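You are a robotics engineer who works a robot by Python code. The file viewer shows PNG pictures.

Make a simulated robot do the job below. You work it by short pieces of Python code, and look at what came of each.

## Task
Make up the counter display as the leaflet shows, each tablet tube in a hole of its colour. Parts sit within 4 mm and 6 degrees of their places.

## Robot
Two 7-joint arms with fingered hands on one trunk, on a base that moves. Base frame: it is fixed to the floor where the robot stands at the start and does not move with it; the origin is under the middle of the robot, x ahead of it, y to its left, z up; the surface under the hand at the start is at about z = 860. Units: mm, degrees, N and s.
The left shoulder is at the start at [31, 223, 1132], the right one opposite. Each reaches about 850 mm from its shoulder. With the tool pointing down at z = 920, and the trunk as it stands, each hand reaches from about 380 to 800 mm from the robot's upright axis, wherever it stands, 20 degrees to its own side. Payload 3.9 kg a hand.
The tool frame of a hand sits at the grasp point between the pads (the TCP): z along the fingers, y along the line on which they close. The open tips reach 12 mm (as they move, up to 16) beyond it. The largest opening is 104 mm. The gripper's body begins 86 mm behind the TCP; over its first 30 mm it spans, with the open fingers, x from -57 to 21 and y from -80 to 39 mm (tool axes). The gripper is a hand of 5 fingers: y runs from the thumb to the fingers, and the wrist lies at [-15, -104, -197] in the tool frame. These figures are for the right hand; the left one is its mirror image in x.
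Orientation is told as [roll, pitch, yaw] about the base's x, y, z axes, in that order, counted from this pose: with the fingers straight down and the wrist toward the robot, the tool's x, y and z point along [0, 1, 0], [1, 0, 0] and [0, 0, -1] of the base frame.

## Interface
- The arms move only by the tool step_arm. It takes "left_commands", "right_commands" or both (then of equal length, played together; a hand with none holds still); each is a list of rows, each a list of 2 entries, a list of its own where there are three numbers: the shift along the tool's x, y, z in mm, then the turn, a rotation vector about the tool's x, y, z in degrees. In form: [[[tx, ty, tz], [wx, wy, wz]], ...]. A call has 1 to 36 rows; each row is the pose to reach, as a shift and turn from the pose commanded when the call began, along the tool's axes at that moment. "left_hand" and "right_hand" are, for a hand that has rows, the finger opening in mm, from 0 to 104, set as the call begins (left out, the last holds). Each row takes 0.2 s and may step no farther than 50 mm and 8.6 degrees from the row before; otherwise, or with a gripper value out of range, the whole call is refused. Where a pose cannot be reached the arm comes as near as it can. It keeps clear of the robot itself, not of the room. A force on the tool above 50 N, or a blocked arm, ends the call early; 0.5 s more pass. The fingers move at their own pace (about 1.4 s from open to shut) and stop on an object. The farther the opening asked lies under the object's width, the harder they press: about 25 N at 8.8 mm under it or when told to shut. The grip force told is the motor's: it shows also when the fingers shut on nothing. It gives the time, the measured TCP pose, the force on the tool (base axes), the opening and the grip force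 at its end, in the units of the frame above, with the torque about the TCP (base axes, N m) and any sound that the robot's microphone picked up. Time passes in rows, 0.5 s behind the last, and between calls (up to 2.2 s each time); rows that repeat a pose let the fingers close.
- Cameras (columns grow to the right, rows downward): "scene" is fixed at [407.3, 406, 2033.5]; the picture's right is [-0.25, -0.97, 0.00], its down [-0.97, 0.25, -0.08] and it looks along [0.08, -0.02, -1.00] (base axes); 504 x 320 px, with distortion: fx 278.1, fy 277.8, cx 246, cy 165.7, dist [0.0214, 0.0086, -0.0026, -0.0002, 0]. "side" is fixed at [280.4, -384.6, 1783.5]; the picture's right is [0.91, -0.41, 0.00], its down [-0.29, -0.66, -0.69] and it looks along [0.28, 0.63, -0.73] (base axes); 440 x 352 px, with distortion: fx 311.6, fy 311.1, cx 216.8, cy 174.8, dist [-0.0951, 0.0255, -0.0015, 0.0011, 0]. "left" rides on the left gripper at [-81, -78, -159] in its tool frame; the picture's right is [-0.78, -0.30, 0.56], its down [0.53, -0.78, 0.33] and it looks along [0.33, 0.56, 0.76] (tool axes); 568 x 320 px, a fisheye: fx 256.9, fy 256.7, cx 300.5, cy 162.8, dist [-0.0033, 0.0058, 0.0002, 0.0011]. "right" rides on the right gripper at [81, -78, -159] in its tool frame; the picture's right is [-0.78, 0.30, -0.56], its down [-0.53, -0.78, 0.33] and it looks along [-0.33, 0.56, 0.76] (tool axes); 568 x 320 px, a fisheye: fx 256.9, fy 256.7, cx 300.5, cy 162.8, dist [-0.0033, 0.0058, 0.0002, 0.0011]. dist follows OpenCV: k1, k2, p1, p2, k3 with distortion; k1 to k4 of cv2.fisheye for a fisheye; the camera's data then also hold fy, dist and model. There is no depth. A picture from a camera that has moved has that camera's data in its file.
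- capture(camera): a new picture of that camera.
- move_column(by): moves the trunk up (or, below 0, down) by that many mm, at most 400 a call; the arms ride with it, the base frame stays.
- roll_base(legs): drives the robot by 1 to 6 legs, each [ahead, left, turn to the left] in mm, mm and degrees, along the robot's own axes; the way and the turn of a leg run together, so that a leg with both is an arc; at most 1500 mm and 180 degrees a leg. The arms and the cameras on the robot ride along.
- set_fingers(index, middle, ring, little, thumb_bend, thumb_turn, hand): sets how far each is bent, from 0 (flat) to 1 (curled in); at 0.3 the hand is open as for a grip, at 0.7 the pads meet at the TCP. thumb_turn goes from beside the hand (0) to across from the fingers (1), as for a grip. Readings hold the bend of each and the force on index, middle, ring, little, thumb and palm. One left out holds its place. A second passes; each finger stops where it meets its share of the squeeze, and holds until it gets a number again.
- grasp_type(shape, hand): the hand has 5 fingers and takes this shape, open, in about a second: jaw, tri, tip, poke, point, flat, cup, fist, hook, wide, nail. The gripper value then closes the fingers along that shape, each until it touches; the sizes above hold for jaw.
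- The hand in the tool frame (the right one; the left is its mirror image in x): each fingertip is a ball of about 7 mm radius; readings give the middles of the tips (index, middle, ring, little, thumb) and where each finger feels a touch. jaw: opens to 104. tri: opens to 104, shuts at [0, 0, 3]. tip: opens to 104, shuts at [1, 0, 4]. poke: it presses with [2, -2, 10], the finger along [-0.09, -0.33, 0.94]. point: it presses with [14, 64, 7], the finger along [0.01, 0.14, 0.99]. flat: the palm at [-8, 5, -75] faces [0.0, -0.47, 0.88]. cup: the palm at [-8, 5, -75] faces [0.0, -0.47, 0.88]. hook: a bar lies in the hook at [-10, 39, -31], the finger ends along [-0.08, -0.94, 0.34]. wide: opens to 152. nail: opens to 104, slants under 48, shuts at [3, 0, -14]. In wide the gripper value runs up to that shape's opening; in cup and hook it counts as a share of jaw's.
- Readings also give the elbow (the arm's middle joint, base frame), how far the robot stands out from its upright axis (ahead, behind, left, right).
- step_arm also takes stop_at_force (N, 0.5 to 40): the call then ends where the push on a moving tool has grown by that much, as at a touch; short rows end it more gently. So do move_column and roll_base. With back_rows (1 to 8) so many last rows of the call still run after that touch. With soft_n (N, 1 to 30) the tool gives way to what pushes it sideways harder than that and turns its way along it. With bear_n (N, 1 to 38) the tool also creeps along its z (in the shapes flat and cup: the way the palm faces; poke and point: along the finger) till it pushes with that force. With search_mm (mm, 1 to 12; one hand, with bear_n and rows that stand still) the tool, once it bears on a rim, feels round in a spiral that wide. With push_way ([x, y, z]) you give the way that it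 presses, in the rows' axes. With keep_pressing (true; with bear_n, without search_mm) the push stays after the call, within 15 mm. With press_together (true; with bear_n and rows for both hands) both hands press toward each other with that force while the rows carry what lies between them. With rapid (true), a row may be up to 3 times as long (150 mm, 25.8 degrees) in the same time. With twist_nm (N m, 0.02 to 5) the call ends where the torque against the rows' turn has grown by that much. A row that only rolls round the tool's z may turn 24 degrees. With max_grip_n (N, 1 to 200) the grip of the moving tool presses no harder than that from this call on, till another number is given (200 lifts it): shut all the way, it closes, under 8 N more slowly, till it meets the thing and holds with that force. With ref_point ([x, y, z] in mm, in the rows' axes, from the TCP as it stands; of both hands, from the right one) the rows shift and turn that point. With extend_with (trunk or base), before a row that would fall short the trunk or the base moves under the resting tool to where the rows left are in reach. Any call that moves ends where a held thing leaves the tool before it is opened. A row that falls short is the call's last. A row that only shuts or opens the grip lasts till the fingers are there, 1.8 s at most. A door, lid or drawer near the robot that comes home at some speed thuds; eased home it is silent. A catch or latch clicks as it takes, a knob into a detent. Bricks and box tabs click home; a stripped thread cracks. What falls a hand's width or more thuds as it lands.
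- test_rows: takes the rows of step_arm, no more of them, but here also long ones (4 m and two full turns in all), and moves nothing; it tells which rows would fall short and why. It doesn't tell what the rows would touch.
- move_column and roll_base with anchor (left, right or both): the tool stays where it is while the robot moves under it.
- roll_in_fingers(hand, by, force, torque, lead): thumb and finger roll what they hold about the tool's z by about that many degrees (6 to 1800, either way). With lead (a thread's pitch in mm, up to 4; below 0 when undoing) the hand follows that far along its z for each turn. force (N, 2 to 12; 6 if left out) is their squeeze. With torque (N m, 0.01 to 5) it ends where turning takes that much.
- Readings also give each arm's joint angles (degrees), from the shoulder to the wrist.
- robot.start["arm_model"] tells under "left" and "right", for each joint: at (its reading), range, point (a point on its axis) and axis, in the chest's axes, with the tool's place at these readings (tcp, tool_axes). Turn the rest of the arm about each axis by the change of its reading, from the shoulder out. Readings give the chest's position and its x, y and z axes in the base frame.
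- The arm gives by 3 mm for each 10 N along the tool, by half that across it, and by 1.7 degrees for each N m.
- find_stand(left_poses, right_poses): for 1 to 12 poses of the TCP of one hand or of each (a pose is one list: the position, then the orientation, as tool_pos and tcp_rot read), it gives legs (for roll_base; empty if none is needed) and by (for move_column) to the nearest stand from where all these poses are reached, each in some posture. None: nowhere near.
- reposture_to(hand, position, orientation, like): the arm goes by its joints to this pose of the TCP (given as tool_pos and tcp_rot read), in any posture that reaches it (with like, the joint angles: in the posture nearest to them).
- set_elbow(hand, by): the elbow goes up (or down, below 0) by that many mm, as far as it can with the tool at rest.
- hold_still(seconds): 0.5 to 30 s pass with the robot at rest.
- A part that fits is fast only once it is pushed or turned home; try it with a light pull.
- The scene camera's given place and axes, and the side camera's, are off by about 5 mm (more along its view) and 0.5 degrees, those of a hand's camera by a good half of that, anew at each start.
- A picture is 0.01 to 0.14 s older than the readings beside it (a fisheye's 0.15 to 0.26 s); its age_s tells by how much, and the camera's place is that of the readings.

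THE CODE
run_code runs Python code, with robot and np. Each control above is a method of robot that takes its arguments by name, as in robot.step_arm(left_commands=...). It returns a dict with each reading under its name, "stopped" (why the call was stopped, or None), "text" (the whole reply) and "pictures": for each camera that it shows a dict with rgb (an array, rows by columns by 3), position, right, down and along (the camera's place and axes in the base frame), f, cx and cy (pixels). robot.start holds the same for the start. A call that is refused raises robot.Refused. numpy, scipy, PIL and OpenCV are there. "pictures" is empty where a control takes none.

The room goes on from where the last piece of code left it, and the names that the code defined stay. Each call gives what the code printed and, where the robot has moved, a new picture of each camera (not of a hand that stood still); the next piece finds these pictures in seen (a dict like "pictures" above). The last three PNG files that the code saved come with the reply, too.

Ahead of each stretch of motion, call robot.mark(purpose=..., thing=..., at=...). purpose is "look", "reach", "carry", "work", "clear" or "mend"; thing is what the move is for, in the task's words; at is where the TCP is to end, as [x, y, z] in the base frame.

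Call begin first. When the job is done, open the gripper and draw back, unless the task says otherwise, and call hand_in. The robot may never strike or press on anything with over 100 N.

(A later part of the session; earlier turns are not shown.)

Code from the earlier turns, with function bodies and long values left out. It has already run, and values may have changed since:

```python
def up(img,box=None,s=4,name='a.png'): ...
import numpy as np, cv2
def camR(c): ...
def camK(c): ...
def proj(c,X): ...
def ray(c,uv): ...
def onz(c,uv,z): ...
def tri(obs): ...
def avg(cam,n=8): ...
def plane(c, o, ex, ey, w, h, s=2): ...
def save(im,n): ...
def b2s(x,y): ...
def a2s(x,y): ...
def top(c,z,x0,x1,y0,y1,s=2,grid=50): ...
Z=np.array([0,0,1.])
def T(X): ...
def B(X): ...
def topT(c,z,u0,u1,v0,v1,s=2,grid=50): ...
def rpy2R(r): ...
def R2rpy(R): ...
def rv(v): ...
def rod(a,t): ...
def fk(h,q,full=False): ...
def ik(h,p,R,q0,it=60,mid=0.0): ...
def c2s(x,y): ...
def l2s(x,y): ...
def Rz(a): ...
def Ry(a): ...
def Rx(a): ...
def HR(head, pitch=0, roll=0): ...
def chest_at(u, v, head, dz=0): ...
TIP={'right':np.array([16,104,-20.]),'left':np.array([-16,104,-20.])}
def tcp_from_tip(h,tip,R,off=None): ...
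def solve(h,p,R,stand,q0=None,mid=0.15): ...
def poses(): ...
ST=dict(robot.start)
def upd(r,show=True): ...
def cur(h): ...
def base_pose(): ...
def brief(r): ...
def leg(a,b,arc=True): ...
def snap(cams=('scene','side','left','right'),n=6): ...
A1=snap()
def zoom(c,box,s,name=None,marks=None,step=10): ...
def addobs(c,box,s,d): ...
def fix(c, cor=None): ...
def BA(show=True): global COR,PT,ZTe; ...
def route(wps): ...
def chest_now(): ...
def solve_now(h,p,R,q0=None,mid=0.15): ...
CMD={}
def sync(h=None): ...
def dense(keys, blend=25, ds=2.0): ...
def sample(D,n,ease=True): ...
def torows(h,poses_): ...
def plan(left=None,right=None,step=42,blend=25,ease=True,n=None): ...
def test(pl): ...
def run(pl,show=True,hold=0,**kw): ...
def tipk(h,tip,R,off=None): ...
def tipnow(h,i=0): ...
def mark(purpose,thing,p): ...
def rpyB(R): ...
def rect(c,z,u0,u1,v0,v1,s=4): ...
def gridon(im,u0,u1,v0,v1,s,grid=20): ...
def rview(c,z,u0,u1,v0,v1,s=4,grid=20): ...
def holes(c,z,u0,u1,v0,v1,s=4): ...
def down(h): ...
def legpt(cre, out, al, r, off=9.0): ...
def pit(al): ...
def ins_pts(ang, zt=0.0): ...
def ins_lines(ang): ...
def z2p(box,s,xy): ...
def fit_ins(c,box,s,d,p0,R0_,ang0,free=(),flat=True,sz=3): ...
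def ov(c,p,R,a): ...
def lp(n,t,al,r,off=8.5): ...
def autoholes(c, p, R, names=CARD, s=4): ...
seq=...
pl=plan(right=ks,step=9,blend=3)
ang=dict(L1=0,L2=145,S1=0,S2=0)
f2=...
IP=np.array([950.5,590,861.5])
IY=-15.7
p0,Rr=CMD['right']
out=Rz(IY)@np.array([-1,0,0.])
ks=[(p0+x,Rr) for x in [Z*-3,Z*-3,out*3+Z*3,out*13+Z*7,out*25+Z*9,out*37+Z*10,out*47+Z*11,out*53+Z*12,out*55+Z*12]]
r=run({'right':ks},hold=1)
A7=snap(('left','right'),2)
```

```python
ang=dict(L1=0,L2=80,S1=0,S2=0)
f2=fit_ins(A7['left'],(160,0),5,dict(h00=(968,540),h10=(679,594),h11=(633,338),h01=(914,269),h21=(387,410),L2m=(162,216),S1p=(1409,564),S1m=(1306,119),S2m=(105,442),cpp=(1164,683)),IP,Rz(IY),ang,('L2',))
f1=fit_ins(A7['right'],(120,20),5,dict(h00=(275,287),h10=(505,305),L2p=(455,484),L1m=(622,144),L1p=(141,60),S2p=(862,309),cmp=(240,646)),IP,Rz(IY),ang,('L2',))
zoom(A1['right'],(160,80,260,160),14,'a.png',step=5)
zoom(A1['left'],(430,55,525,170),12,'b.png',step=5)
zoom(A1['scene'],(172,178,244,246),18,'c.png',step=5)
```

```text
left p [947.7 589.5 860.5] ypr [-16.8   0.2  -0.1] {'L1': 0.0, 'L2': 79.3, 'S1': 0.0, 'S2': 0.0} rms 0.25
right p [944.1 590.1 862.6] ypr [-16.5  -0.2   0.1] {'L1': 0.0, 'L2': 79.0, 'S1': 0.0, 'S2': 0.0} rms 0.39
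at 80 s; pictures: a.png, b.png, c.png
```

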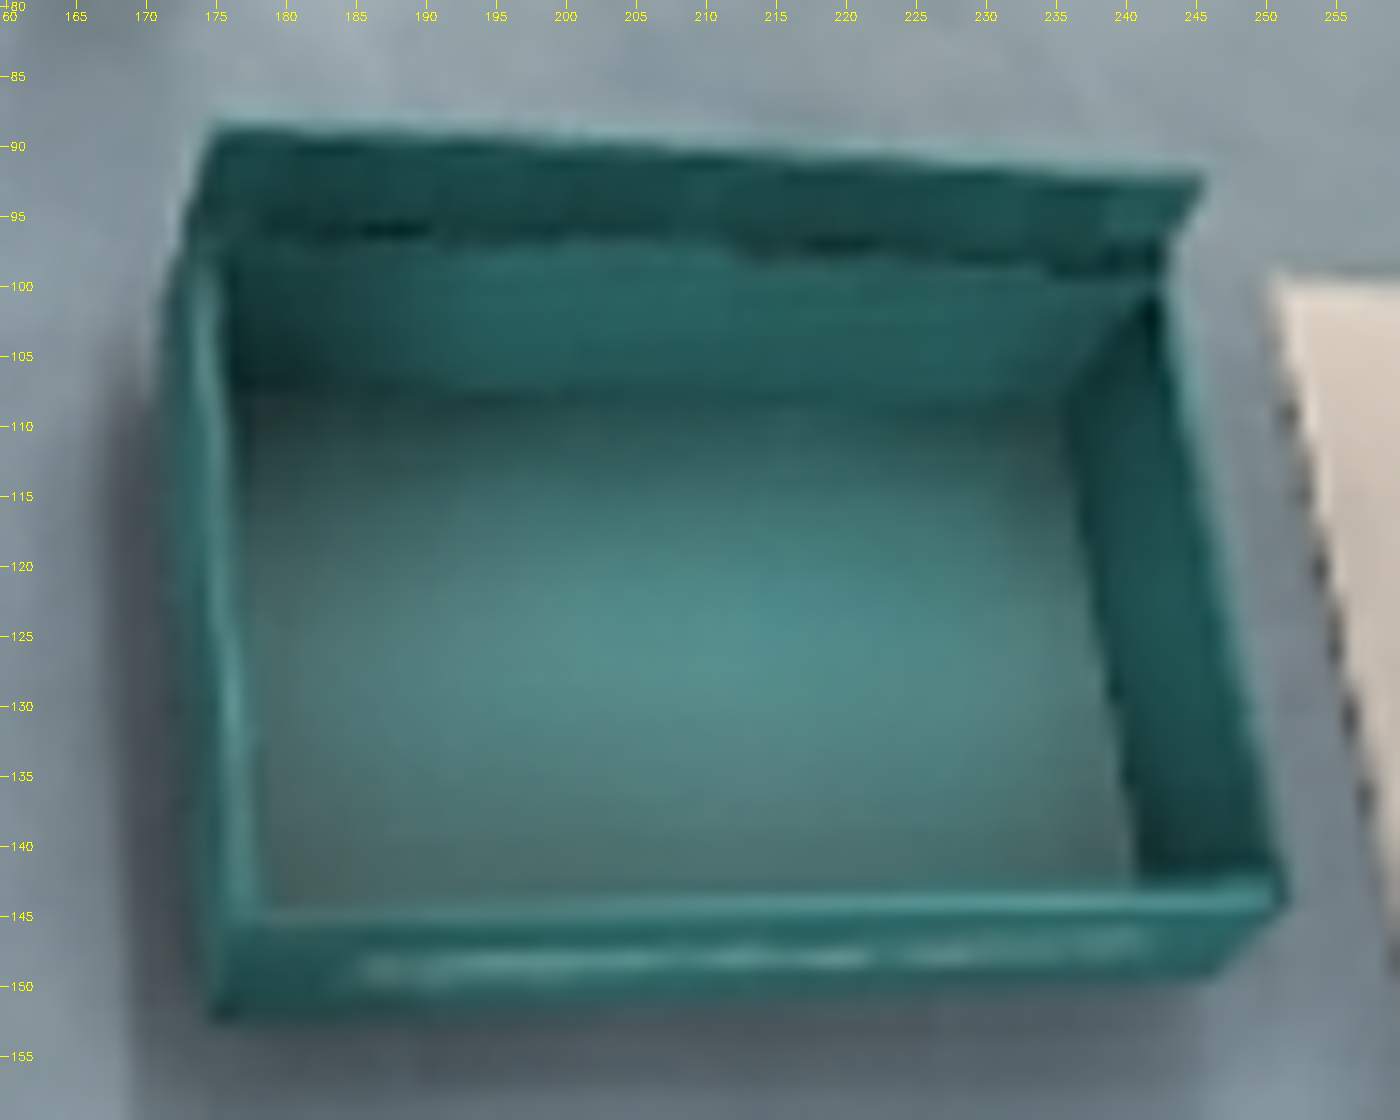

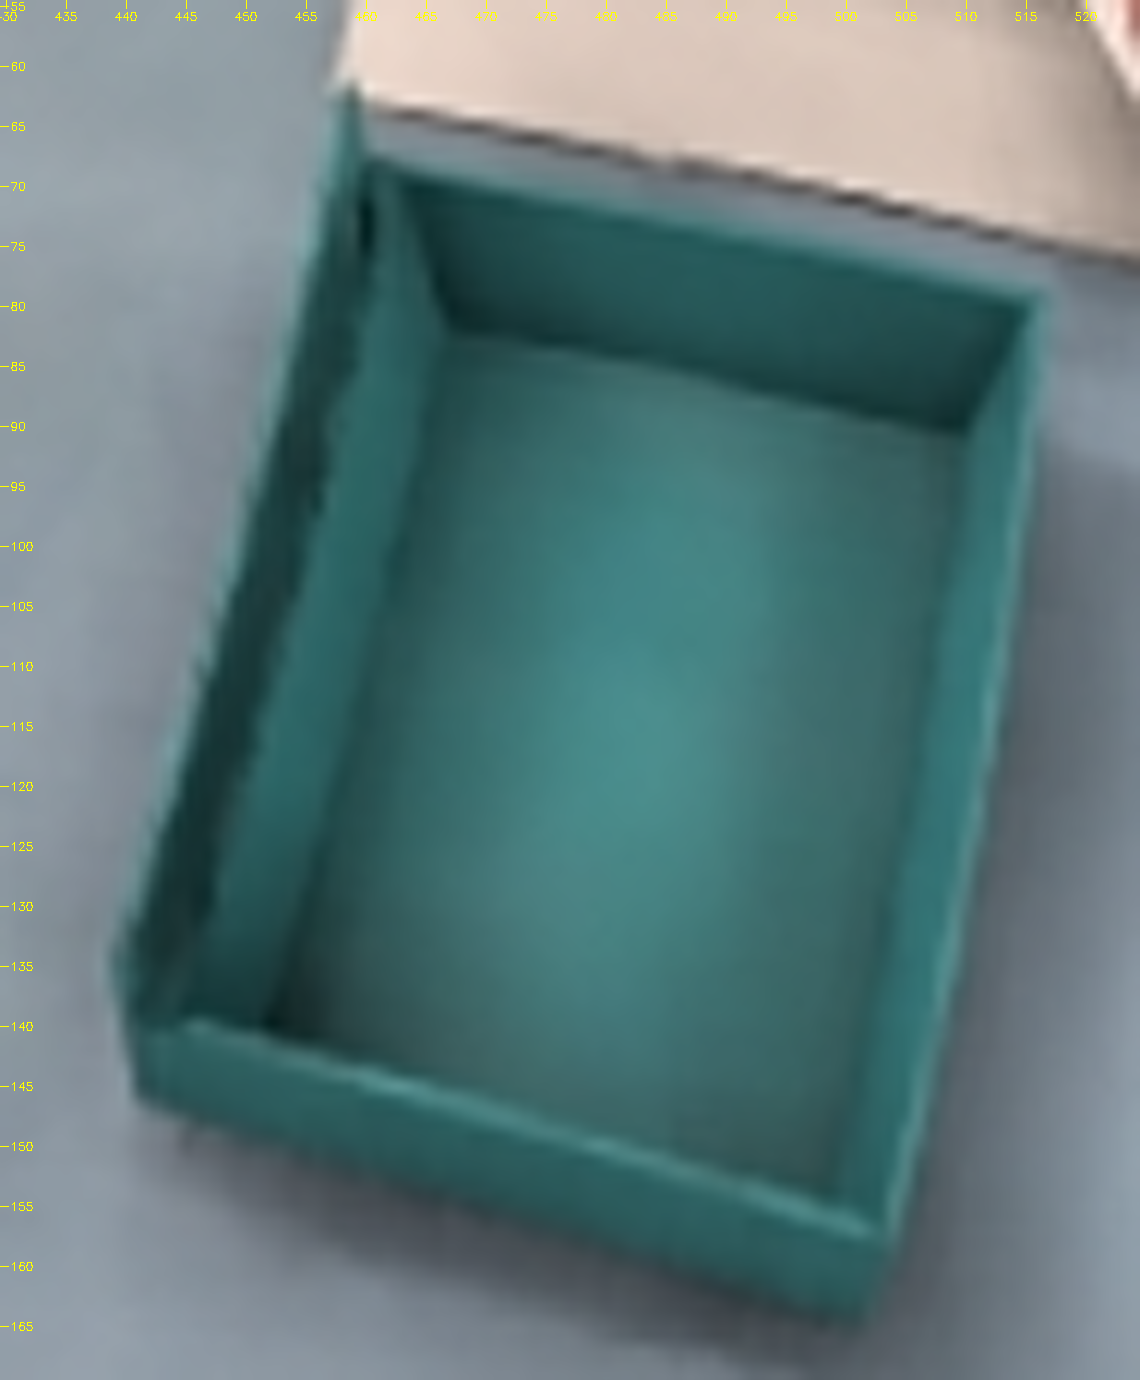

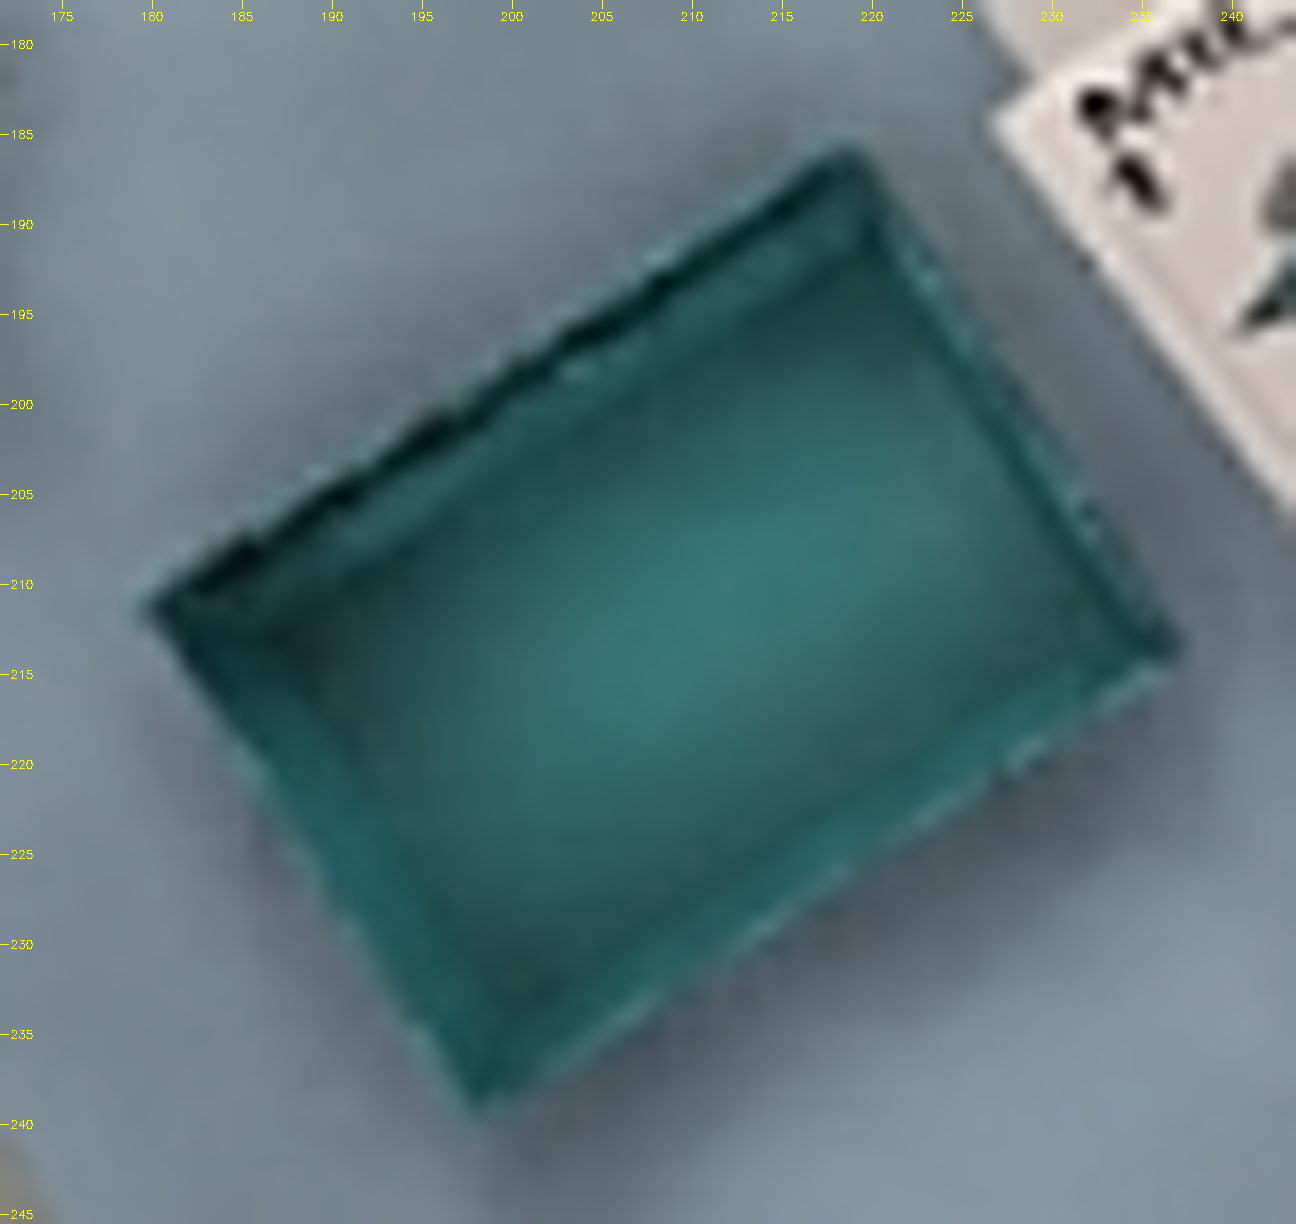

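```python
for nm,c,box,s,pts,z in [('L',A1['left'],(430,55),12,[(445,333),(968,433)],862),('S',A1['scene'],(172,178),18,[(290,635),(872,240),(520,1010),(1125,650)],862),('R',A1['right'],(160,80),14,[(240,390),(1065,405)],862)]:
    print(nm,[onz(fix(c),z2p(box,s,p),z)[0].round(1) for p in pts])
IP=np.array([949,590,861.5]);IY=-16.5
TIP['right']=np.array([14,63.5,-1.5])
seq=[(-29,80,26,10,295,-18),(-29,95,26,8.5,295,-18),(-29,115,27,8.5,295,-17),(-29,137,30,8.5,295,-14),(-29,155,32,8.5,295,-10),(-29,167,32,8,295,-8)]
ks=[tipk('right',lp('L2',t,al,rr,off),HR(hd,pt)) for t,al,rr,off,hd,pt in seq]
pl=plan(right=ks,step=11,blend=3)
mark('work','inner long leg of the insert: bend it past square',pl['right'][-1][0])
r=run(pl,hold=1)
print(tipnow('left').round(1),r['left_fingertips'][0],tipnow('right').round(1),r['right_fingertips'][0])
A7=snap(('left','right'),2)
zoom(A7['right'],(120,40,400,240),5,'a.png')
zoom(A7['left'],(160,0,460,200),5,'b.png')
```

```text
L [array([576.1, 351.2, 862. ]), array([468., 348., 862.])]
S [array([573.1, 509. , 862. ]), array([574.7, 346.9, 862. ]), array([471.7, 511.2, 862. ]), array([462.9, 350.1, 862. ])]
R [array([577.6, 509.7, 862. ]), array([577.8, 345.5, 862. ])]
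t=83.0 stopped=None base=[1403.4  760.8 -155.6]
left p=[1040.1  565.9  899.2] hpr=[-172.    33.6   -0.2] F=[ 2.2 -0.2  9.5] w=157.6 ff=[9.8, 0.0, 0.1, 0.1, 0.1, 0.0] q=[  64.   18.  -68.   92.   61. -100.   49.]
right p=[882.1 618.8 867.8] hpr=[-65.1  -8.4  -0.1] F=[-0.4 -0.4  1. ] w=0.0 ff=[1.7, 0.0, 0.1, 0.0, 0.0, 0.0] q=[ 61.  27. -62.  64. 101. -69. -68.]
left_touch: [[-11.9, 101.0, -22.3], -, -, -, -]
right_touch: [[18.1, 67.2, 4.8], -, -, -, -]
right joints allow a turn about the tool's z of: [140.0, -50.0]
[945.2 564.4 866.9] [-11.7, 96.3, -25.2] [920.8 568.3 877.3] [13.8, 62.8, -0.4]
at 83 s; pictures: scene, right, side, a.png, b.png
```

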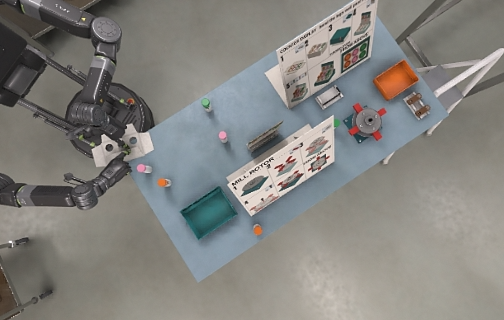

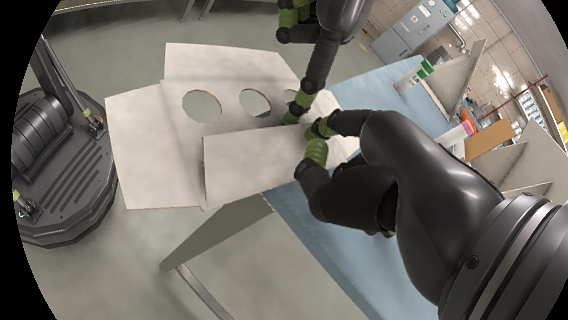

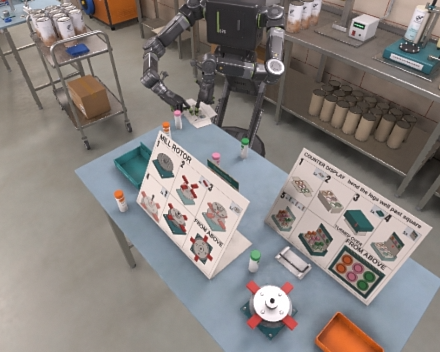

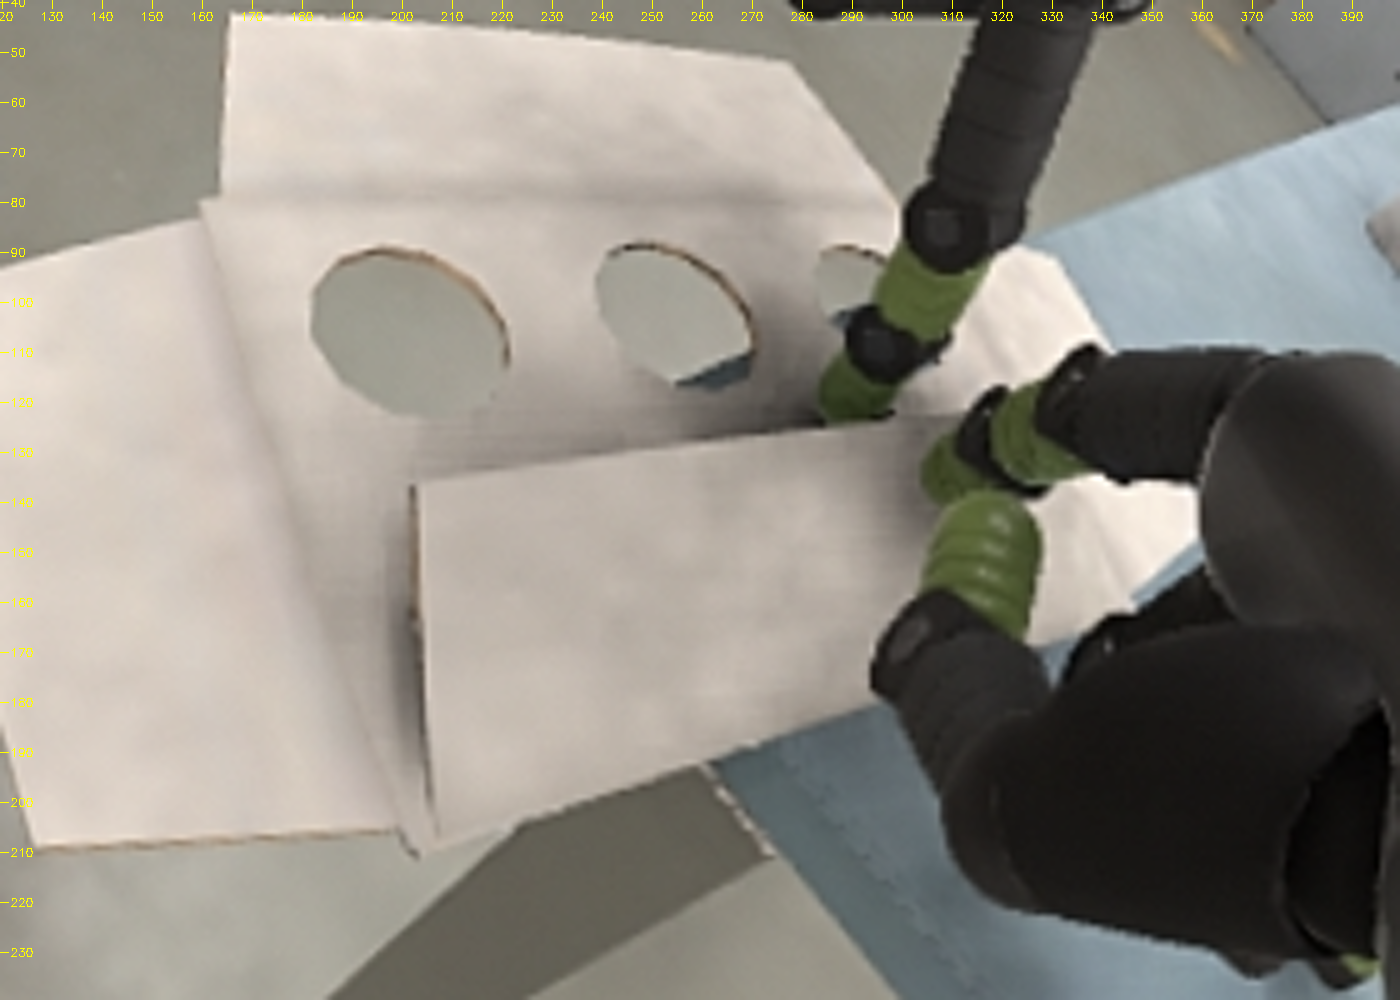

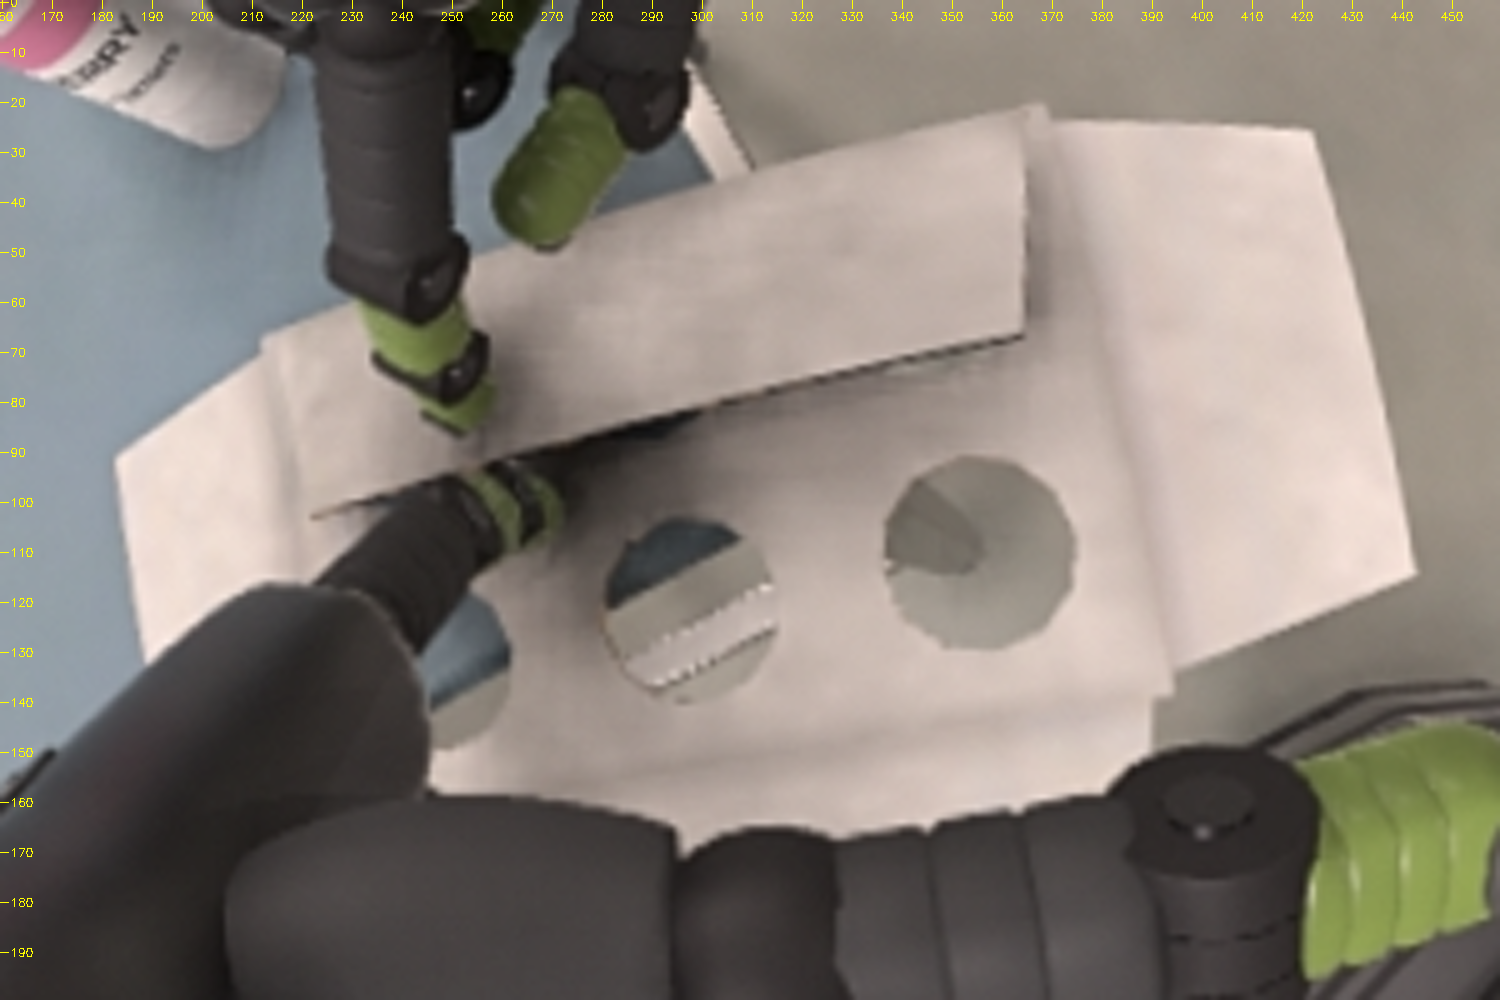

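```python
ang=dict(L1=0,L2=160,S1=0,S2=0)
f2=fit_ins(A7['left'],(160,0),5,dict(h00=(979,552),h10=(692,611),L2m=(312,519),L2p=(1024,339),S1p=(1418,574),S1m=(1312,129),S2m=(114,457),cpp=(1174,693),cmp=(1045,103)),IP,Rz(IY),ang,('L2',))
f1=fit_ins(A7['right'],(120,40),5,dict(h00=(410,333),h10=(676,316),L2p=(413,484),L1m=(791,61),L1p=(230,13),S1m=(35,849),S2p=(1057,256)),IP,Rz(IY),ang,('L2',))
def simq(h,ps,mid=0.0):
    q=np.array(ST[h+'_joint angles'],float);cp,cr=chest_now();out=[]
    for p,R in ps:
        q,e,er=ik(h,cr.T@(p-cp),cr.T@R,q,it=25,mid=mid);out.append(np.r_[q,e,er])
    return np.array(out)
IP=np.array([949,590,861.5]);IY=-16.3
rel=[tipk('right',lp('L2',t,al,rr,off),HR(hd,pt)) for t,al,rr,off,hd,pt in [(-29,145,32,9,295,-11),(-29,118,33,9,295,-15),(-27,92,33,10,295,-18),(-15,70,36,14,293,-20)]]
go=[tipk('right',[865,690,895],HR(280,-30)),tipk('right',[930,765,855],HR(262,-48)),tipk('right',lp('S1',0,0,62,26),HR(255,-54)),tipk('right',lp('S1',0,0,32,24),HR(254,-54))]
pl=plan(right=rel,step=14,blend=3);
CM=CMD['right'];CMD['right']=pl['right'][-1];pl2=plan(right=go,step=40,blend=30);CMD['right']=CM
pl['right']+=pl2['right'];test(pl);print(simq('right',pl['right'])[::2].round())
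print([ (k[0]+k[1]@TIP['right']).round().tolist() for k in pl['right']])
```

```text
left p [952.6 588.7 859.9] ypr [-16.2   0.4   0. ] {'L1': 0.0, 'L2': 166.4, 'S1': 0.0, 'S2': 0.0} rms 0.31
right p [950.9 589.2 861.9] ypr [-16.3  -0.5  -0.3] {'L1': 0.0, 'L2': 163.3, 'S1': 0.0, 'S2': 0.0} rms 0.27
19 rows: every row is in reach
right fingertips at the last pose, as now bent (base frame): [[700.0, 981.0, 836.0], [671.0, 1066.0, 813.0], [656.0, 1072.0, 814.0], [644.0, 1075.0, 816.0], [701.0, 1021.0, 826.0]]
[[  61.   26.  -61.   62.  102.  -69.  -69.    0.    0.]
 [  61.   26.  -59.   58.  106.  -71.  -74.    0.    0.]
 [  61.   24.  -56.   50.  110.  -74.  -82.    0.    0.]
 [  60.   25.  -54.   47.  112.  -75.  -85.    0.    0.]
 [  58.   28.  -52.   50.  113.  -73.  -85.    0.    0.]
 [  45.   40.  -45.   65.  120.  -66.  -85.    0.    0.]
 [  24.   48.  -34.   77.  132.  -54.  -93.    0.    0.]
 [   2.   46.  -20.   84.  144.  -49. -109.    0.    0.]
 [  -9.   36.  -16.   90.  146.  -42. -120.    0.    0.]
 [  -8.   33.  -18.   91.  145.  -38. -121.    0.    0.]]
[[917.0, 569.0, 879.0], [912.0, 571.0, 885.0], [905.0, 573.0, 891.0], [897.0, 575.0, 895.0], [886.0, 580.0, 895.0], [877.0, 589.0, 893.0], [872.0, 595.0, 891.0], [870.0, 597.0, 891.0], [869.0, 609.0, 891.0], [868.0, 638.0, 893.0], [867.0, 674.0, 894.0], [876.0, 702.0, 888.0], [893.0, 722.0, 878.0], [911.0, 742.0, 867.0], [931.0, 757.0, 856.0], [957.0, 748.0, 846.0], [980.0, 727.0, 838.0], [983.0, 707.0, 837.0], [981.0, 699.0, 838.0]]
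at 83 s; pictures: scene, side
```

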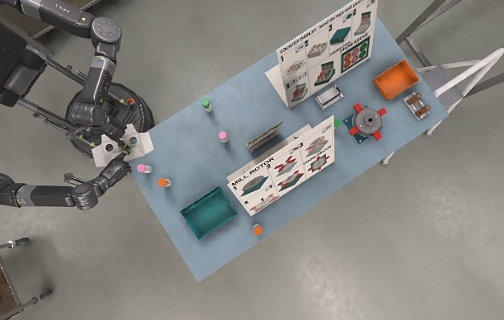

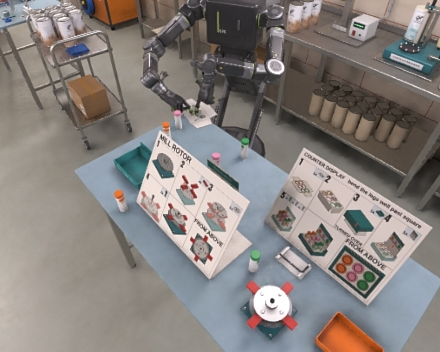

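```python
mark('reach','outer short leg of the insert',pl['right'][-1][0])
r=run(pl)
print(tipnow('left').round(1),r['left_fingertips'][0],tipnow('right').round(1),r['right_fingertips'][0])
A8=snap(('left','right'),2)
up(A8['right'],None,2.5,'a.png')
zoom(A8['left'],(160,0,500,200),4.5,'b.png')
```

```text
t=88.1 stopped=None base=[1403.3  760.8 -155.6]
left p=[1039.3  567.4  898.1] hpr=[-172.1   34.    -0.2] F=[-2.6  0.9  7.1] w=160.4 ff=[7.2, 0.0, 0.0, 0.1, 0.0, 0.1] q=[  64.   17.  -68.   91.   62. -100.   49.]
right p=[975.6 739.1 785.4] hpr=[-105.9  -54.2    0.1] F=[ 0.1  0.2 -0.3] w=96.2 ff=[0.1, 0.1, 0.0, 0.0, 0.0, 0.0] q=[  -9.   29.  -12.   90.  136.  -42. -115.]
left_touch: [[-11.6, 102.4, -24.5], -, -, -, -]
right joints allow a turn about the tool's z of: [100.0, -290.0]
[941.2 564.4 865.9] [-10.6, 98.9, -27.8] [977.4 700.6 836.3] [12.3, 62.6, -0.2]
at 88 s; pictures: scene, right, side, a.png, b.png
```

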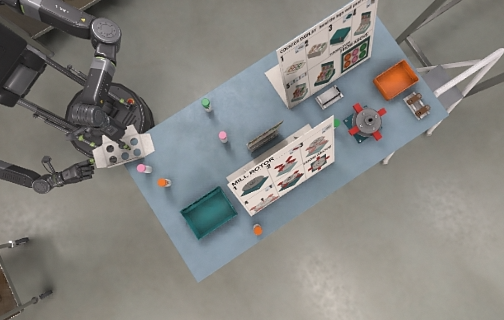

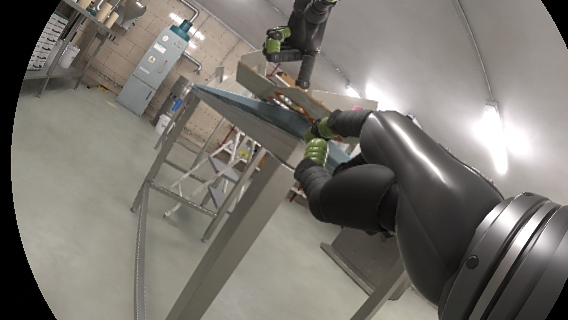

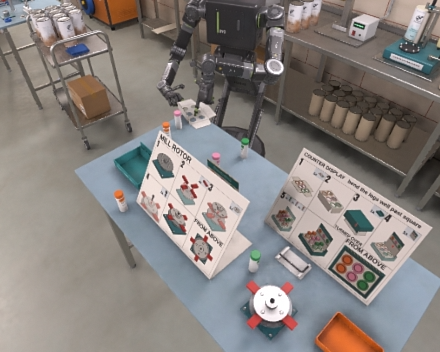

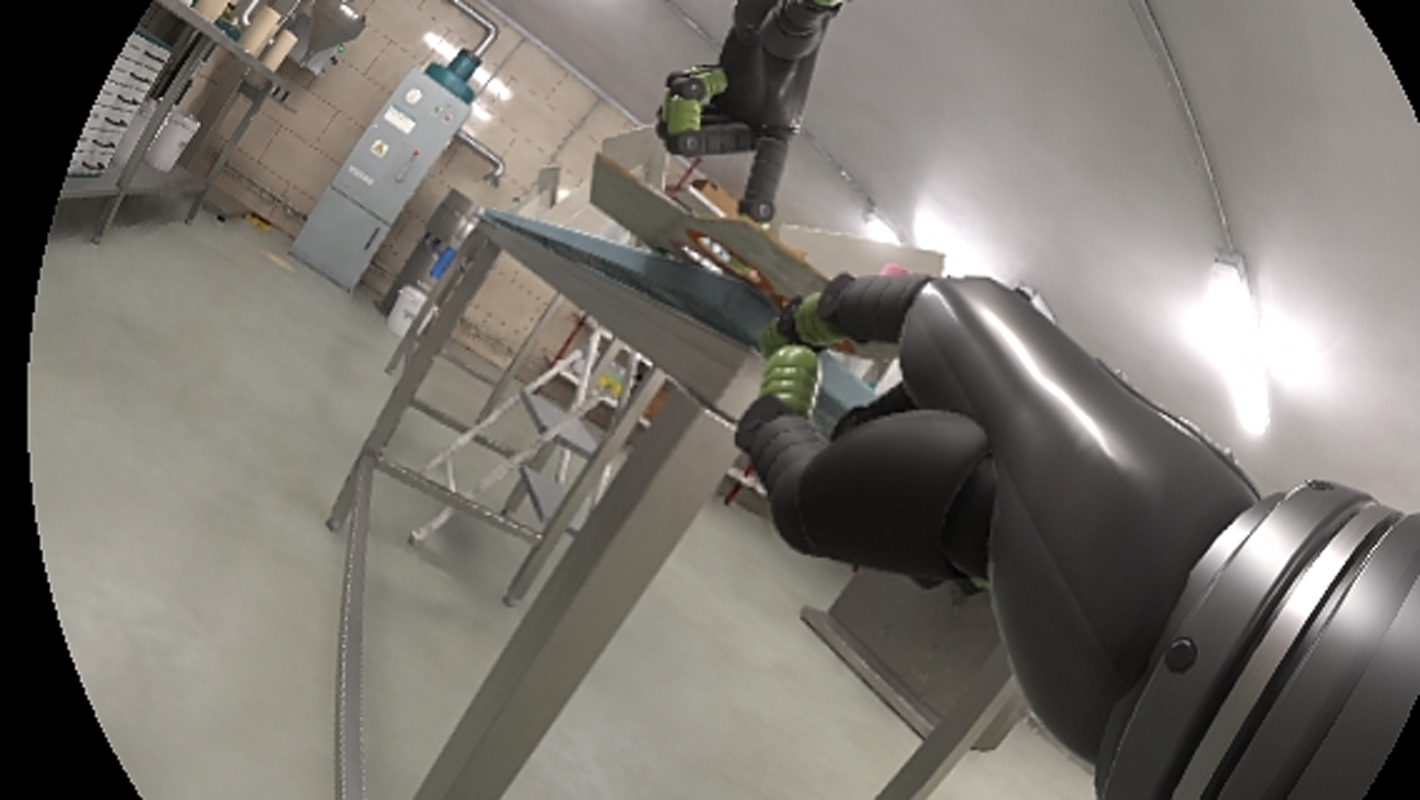

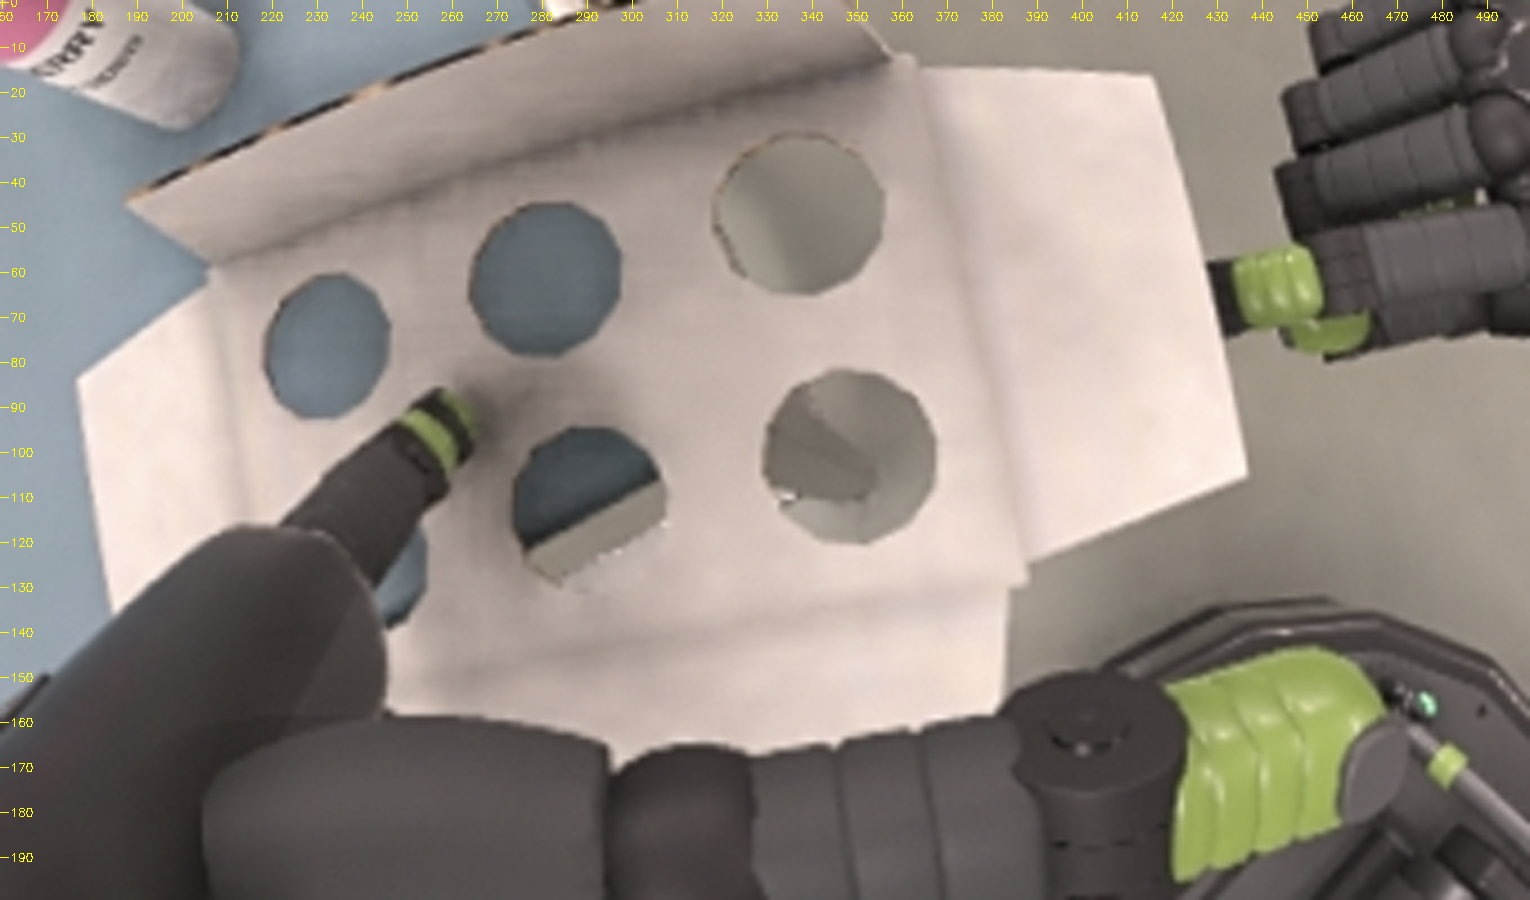

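```python
ang=dict(L1=0,L2=88,S1=0,S2=0)
f2=fit_ins(A8['left'],(160,0),4.5,dict(h00=(849,457),h10=(590,508),h11=(545,279),h01=(799,214),h21=(327,346),L2m=(123,204),S1p=(1249,475),S1m=(1153,75),S2m=(76,380),cpp=(1031,583)),IP,Rz(IY),ang,('L2',))
zoom(A8['right'],(225,50,365,160),9,'a.png')
IP=np.array([948,589.5,861.5]);IY=-16.5
seq=[(-4,-5,31,11,254,-54),(-5,20,30,9.5,254,-53),(-6,45,28,9,254,-50),(-6,70,27,9,254,-45),(-6,95,27,9,254,-40),(-6,118,28,9,254,-34),(-6,140,30,8.5,254,-27),(-6,157,32,8.5,254,-21),(-6,168,32,8,254,-17)]
ks=[tipk('right',lp('S1',t,al,rr,off),HR(hd,pt)) for t,al,rr,off,hd,pt in seq]
pl=plan(right=ks,step=16,blend=3)
test(pl)
print([ (k[0]+k[1]@TIP['right']).round().tolist() for k in pl['right']])
```

```text
left p [942.2 589.4 861.3] ypr [-16.7   0.6  -0.2] {'L1': 0.0, 'L2': 88.0, 'S1': 0.0, 'S2': 0.0} rms 0.21
17 rows: every row is in reach
right fingertips at the last pose, as now bent (base frame): [[695.0, 920.0, 874.0], [668.0, 1001.0, 909.0], [652.0, 1005.0, 913.0], [640.0, 1006.0, 917.0], [697.0, 958.0, 891.0]]
[[979.0, 698.0, 842.0], [976.0, 698.0, 852.0], [975.0, 698.0, 866.0], [973.0, 694.0, 876.0], [971.0, 689.0, 881.0], [970.0, 684.0, 885.0], [968.0, 679.0, 888.0], [966.0, 673.0, 890.0], [965.0, 668.0, 890.0], [963.0, 663.0, 890.0], [962.0, 658.0, 889.0], [961.0, 654.0, 888.0], [960.0, 650.0, 885.0], [958.0, 646.0, 883.0], [958.0, 643.0, 880.0], [957.0, 641.0, 877.0], [957.0, 641.0, 876.0]]
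at 88 s; pictures: scene, side, a.png
```

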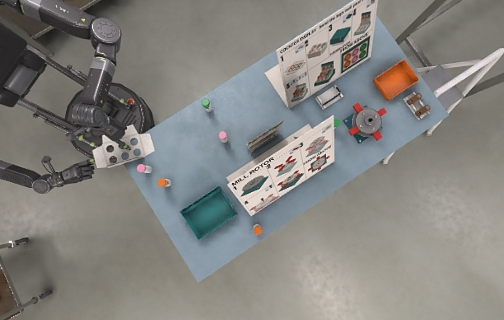

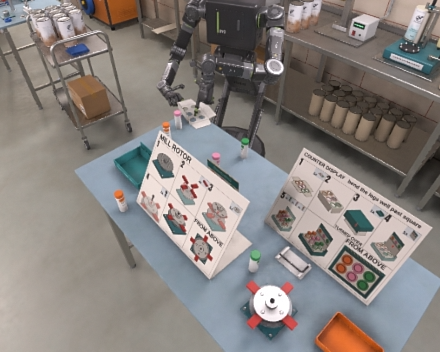

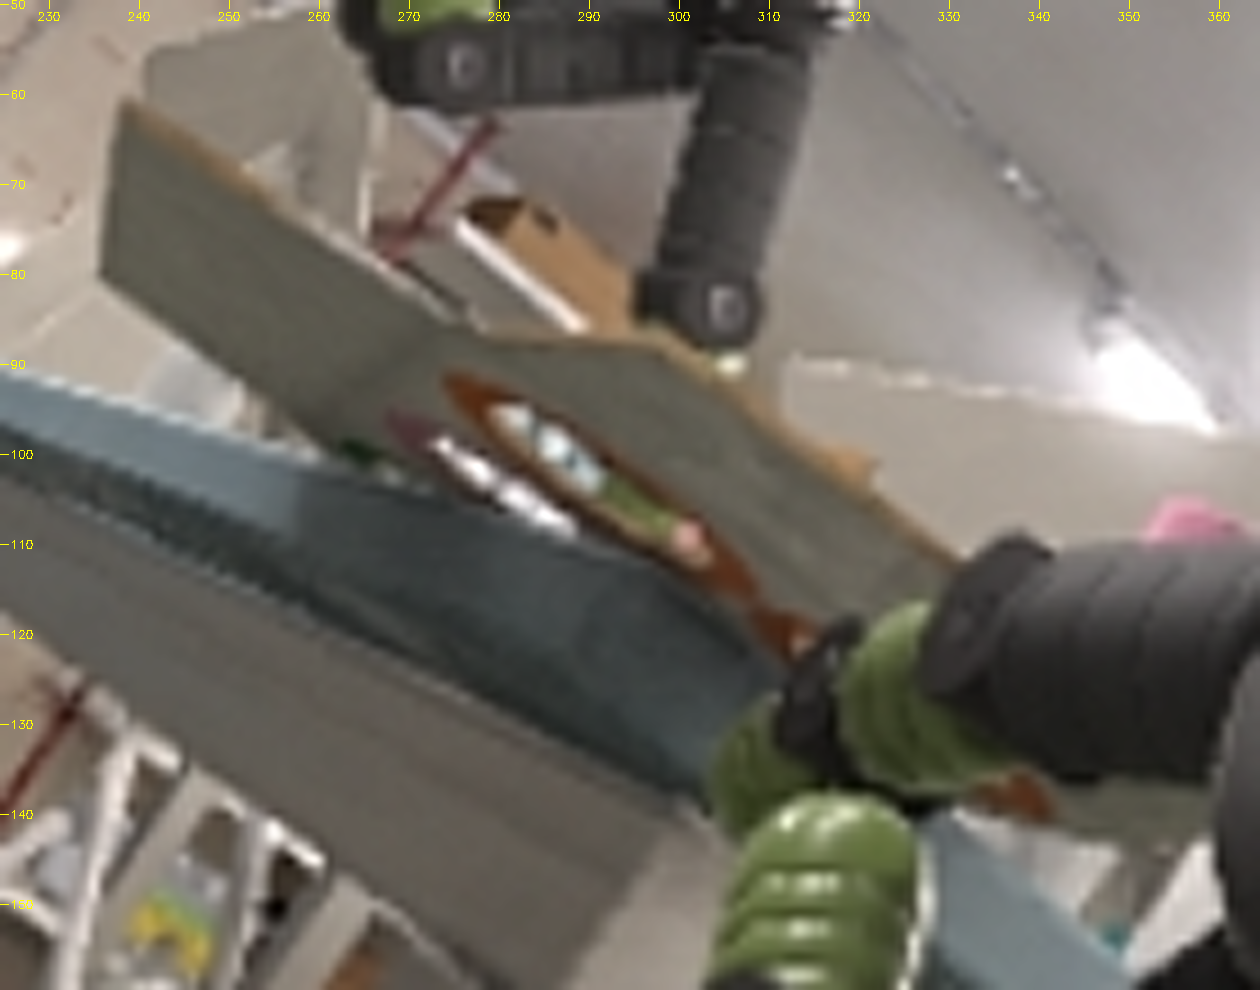

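```python
pl['left']=[(CMD['left'][0]-Z*1.0,CMD['left'][1])]*len(pl['right'])
mark('work','outer short leg of the insert: bend it past square',pl['right'][-1][0])
r=run(pl,hold=1)
print(tipnow('left').round(1),r['left_fingertips'][0],tipnow('right').round(1),r['right_fingertips'][0])
A8=snap(('left','right'),2)
zoom(A8['right'],(120,20,420,220),5,'a.png')
zoom(A8['left'],(160,0,460,200),5,'b.png')
```

```text
t=92.4 stopped=None base=[1403.3  760.8 -155.6]
left p=[1036.5  566.1  899.4] hpr=[-172.2   33.3   -0.4] F=[-3.8  0.1 10.2] w=158.7 ff=[10.1, 0.1, 0.0, 0.1, 0.0, 0.0] q=[  64.   18.  -68.   92.   61. -100.   49.]
right p=[960.1 703.1 855.7] hpr=[-106.1  -17.5    0.1] F=[0.6 1.2 1.9] w=96.2 ff=[1.3, 0.0, 0.0, 0.0, 0.0, 0.1] q=[  96.   51. -135.  115.  160.   16.  -75.]
left_touch: [[-11.8, 101.5, -21.4], -, -, -, -]
right_touch: [[14.1, 61.8, 5.8], -, -, -, -]
left joints allow a turn about the tool's z of: [110.0, -100.0]
right joints allow a turn about the tool's z of: [20.0, -200.0]
[942.5 563.1 866.5] [-9.9, 96.3, -23.8] [957.3 642.3 874. ] [14.3, 62.0, 0.4]
at 92 s; pictures: scene, right, side, a.png, b.png
```

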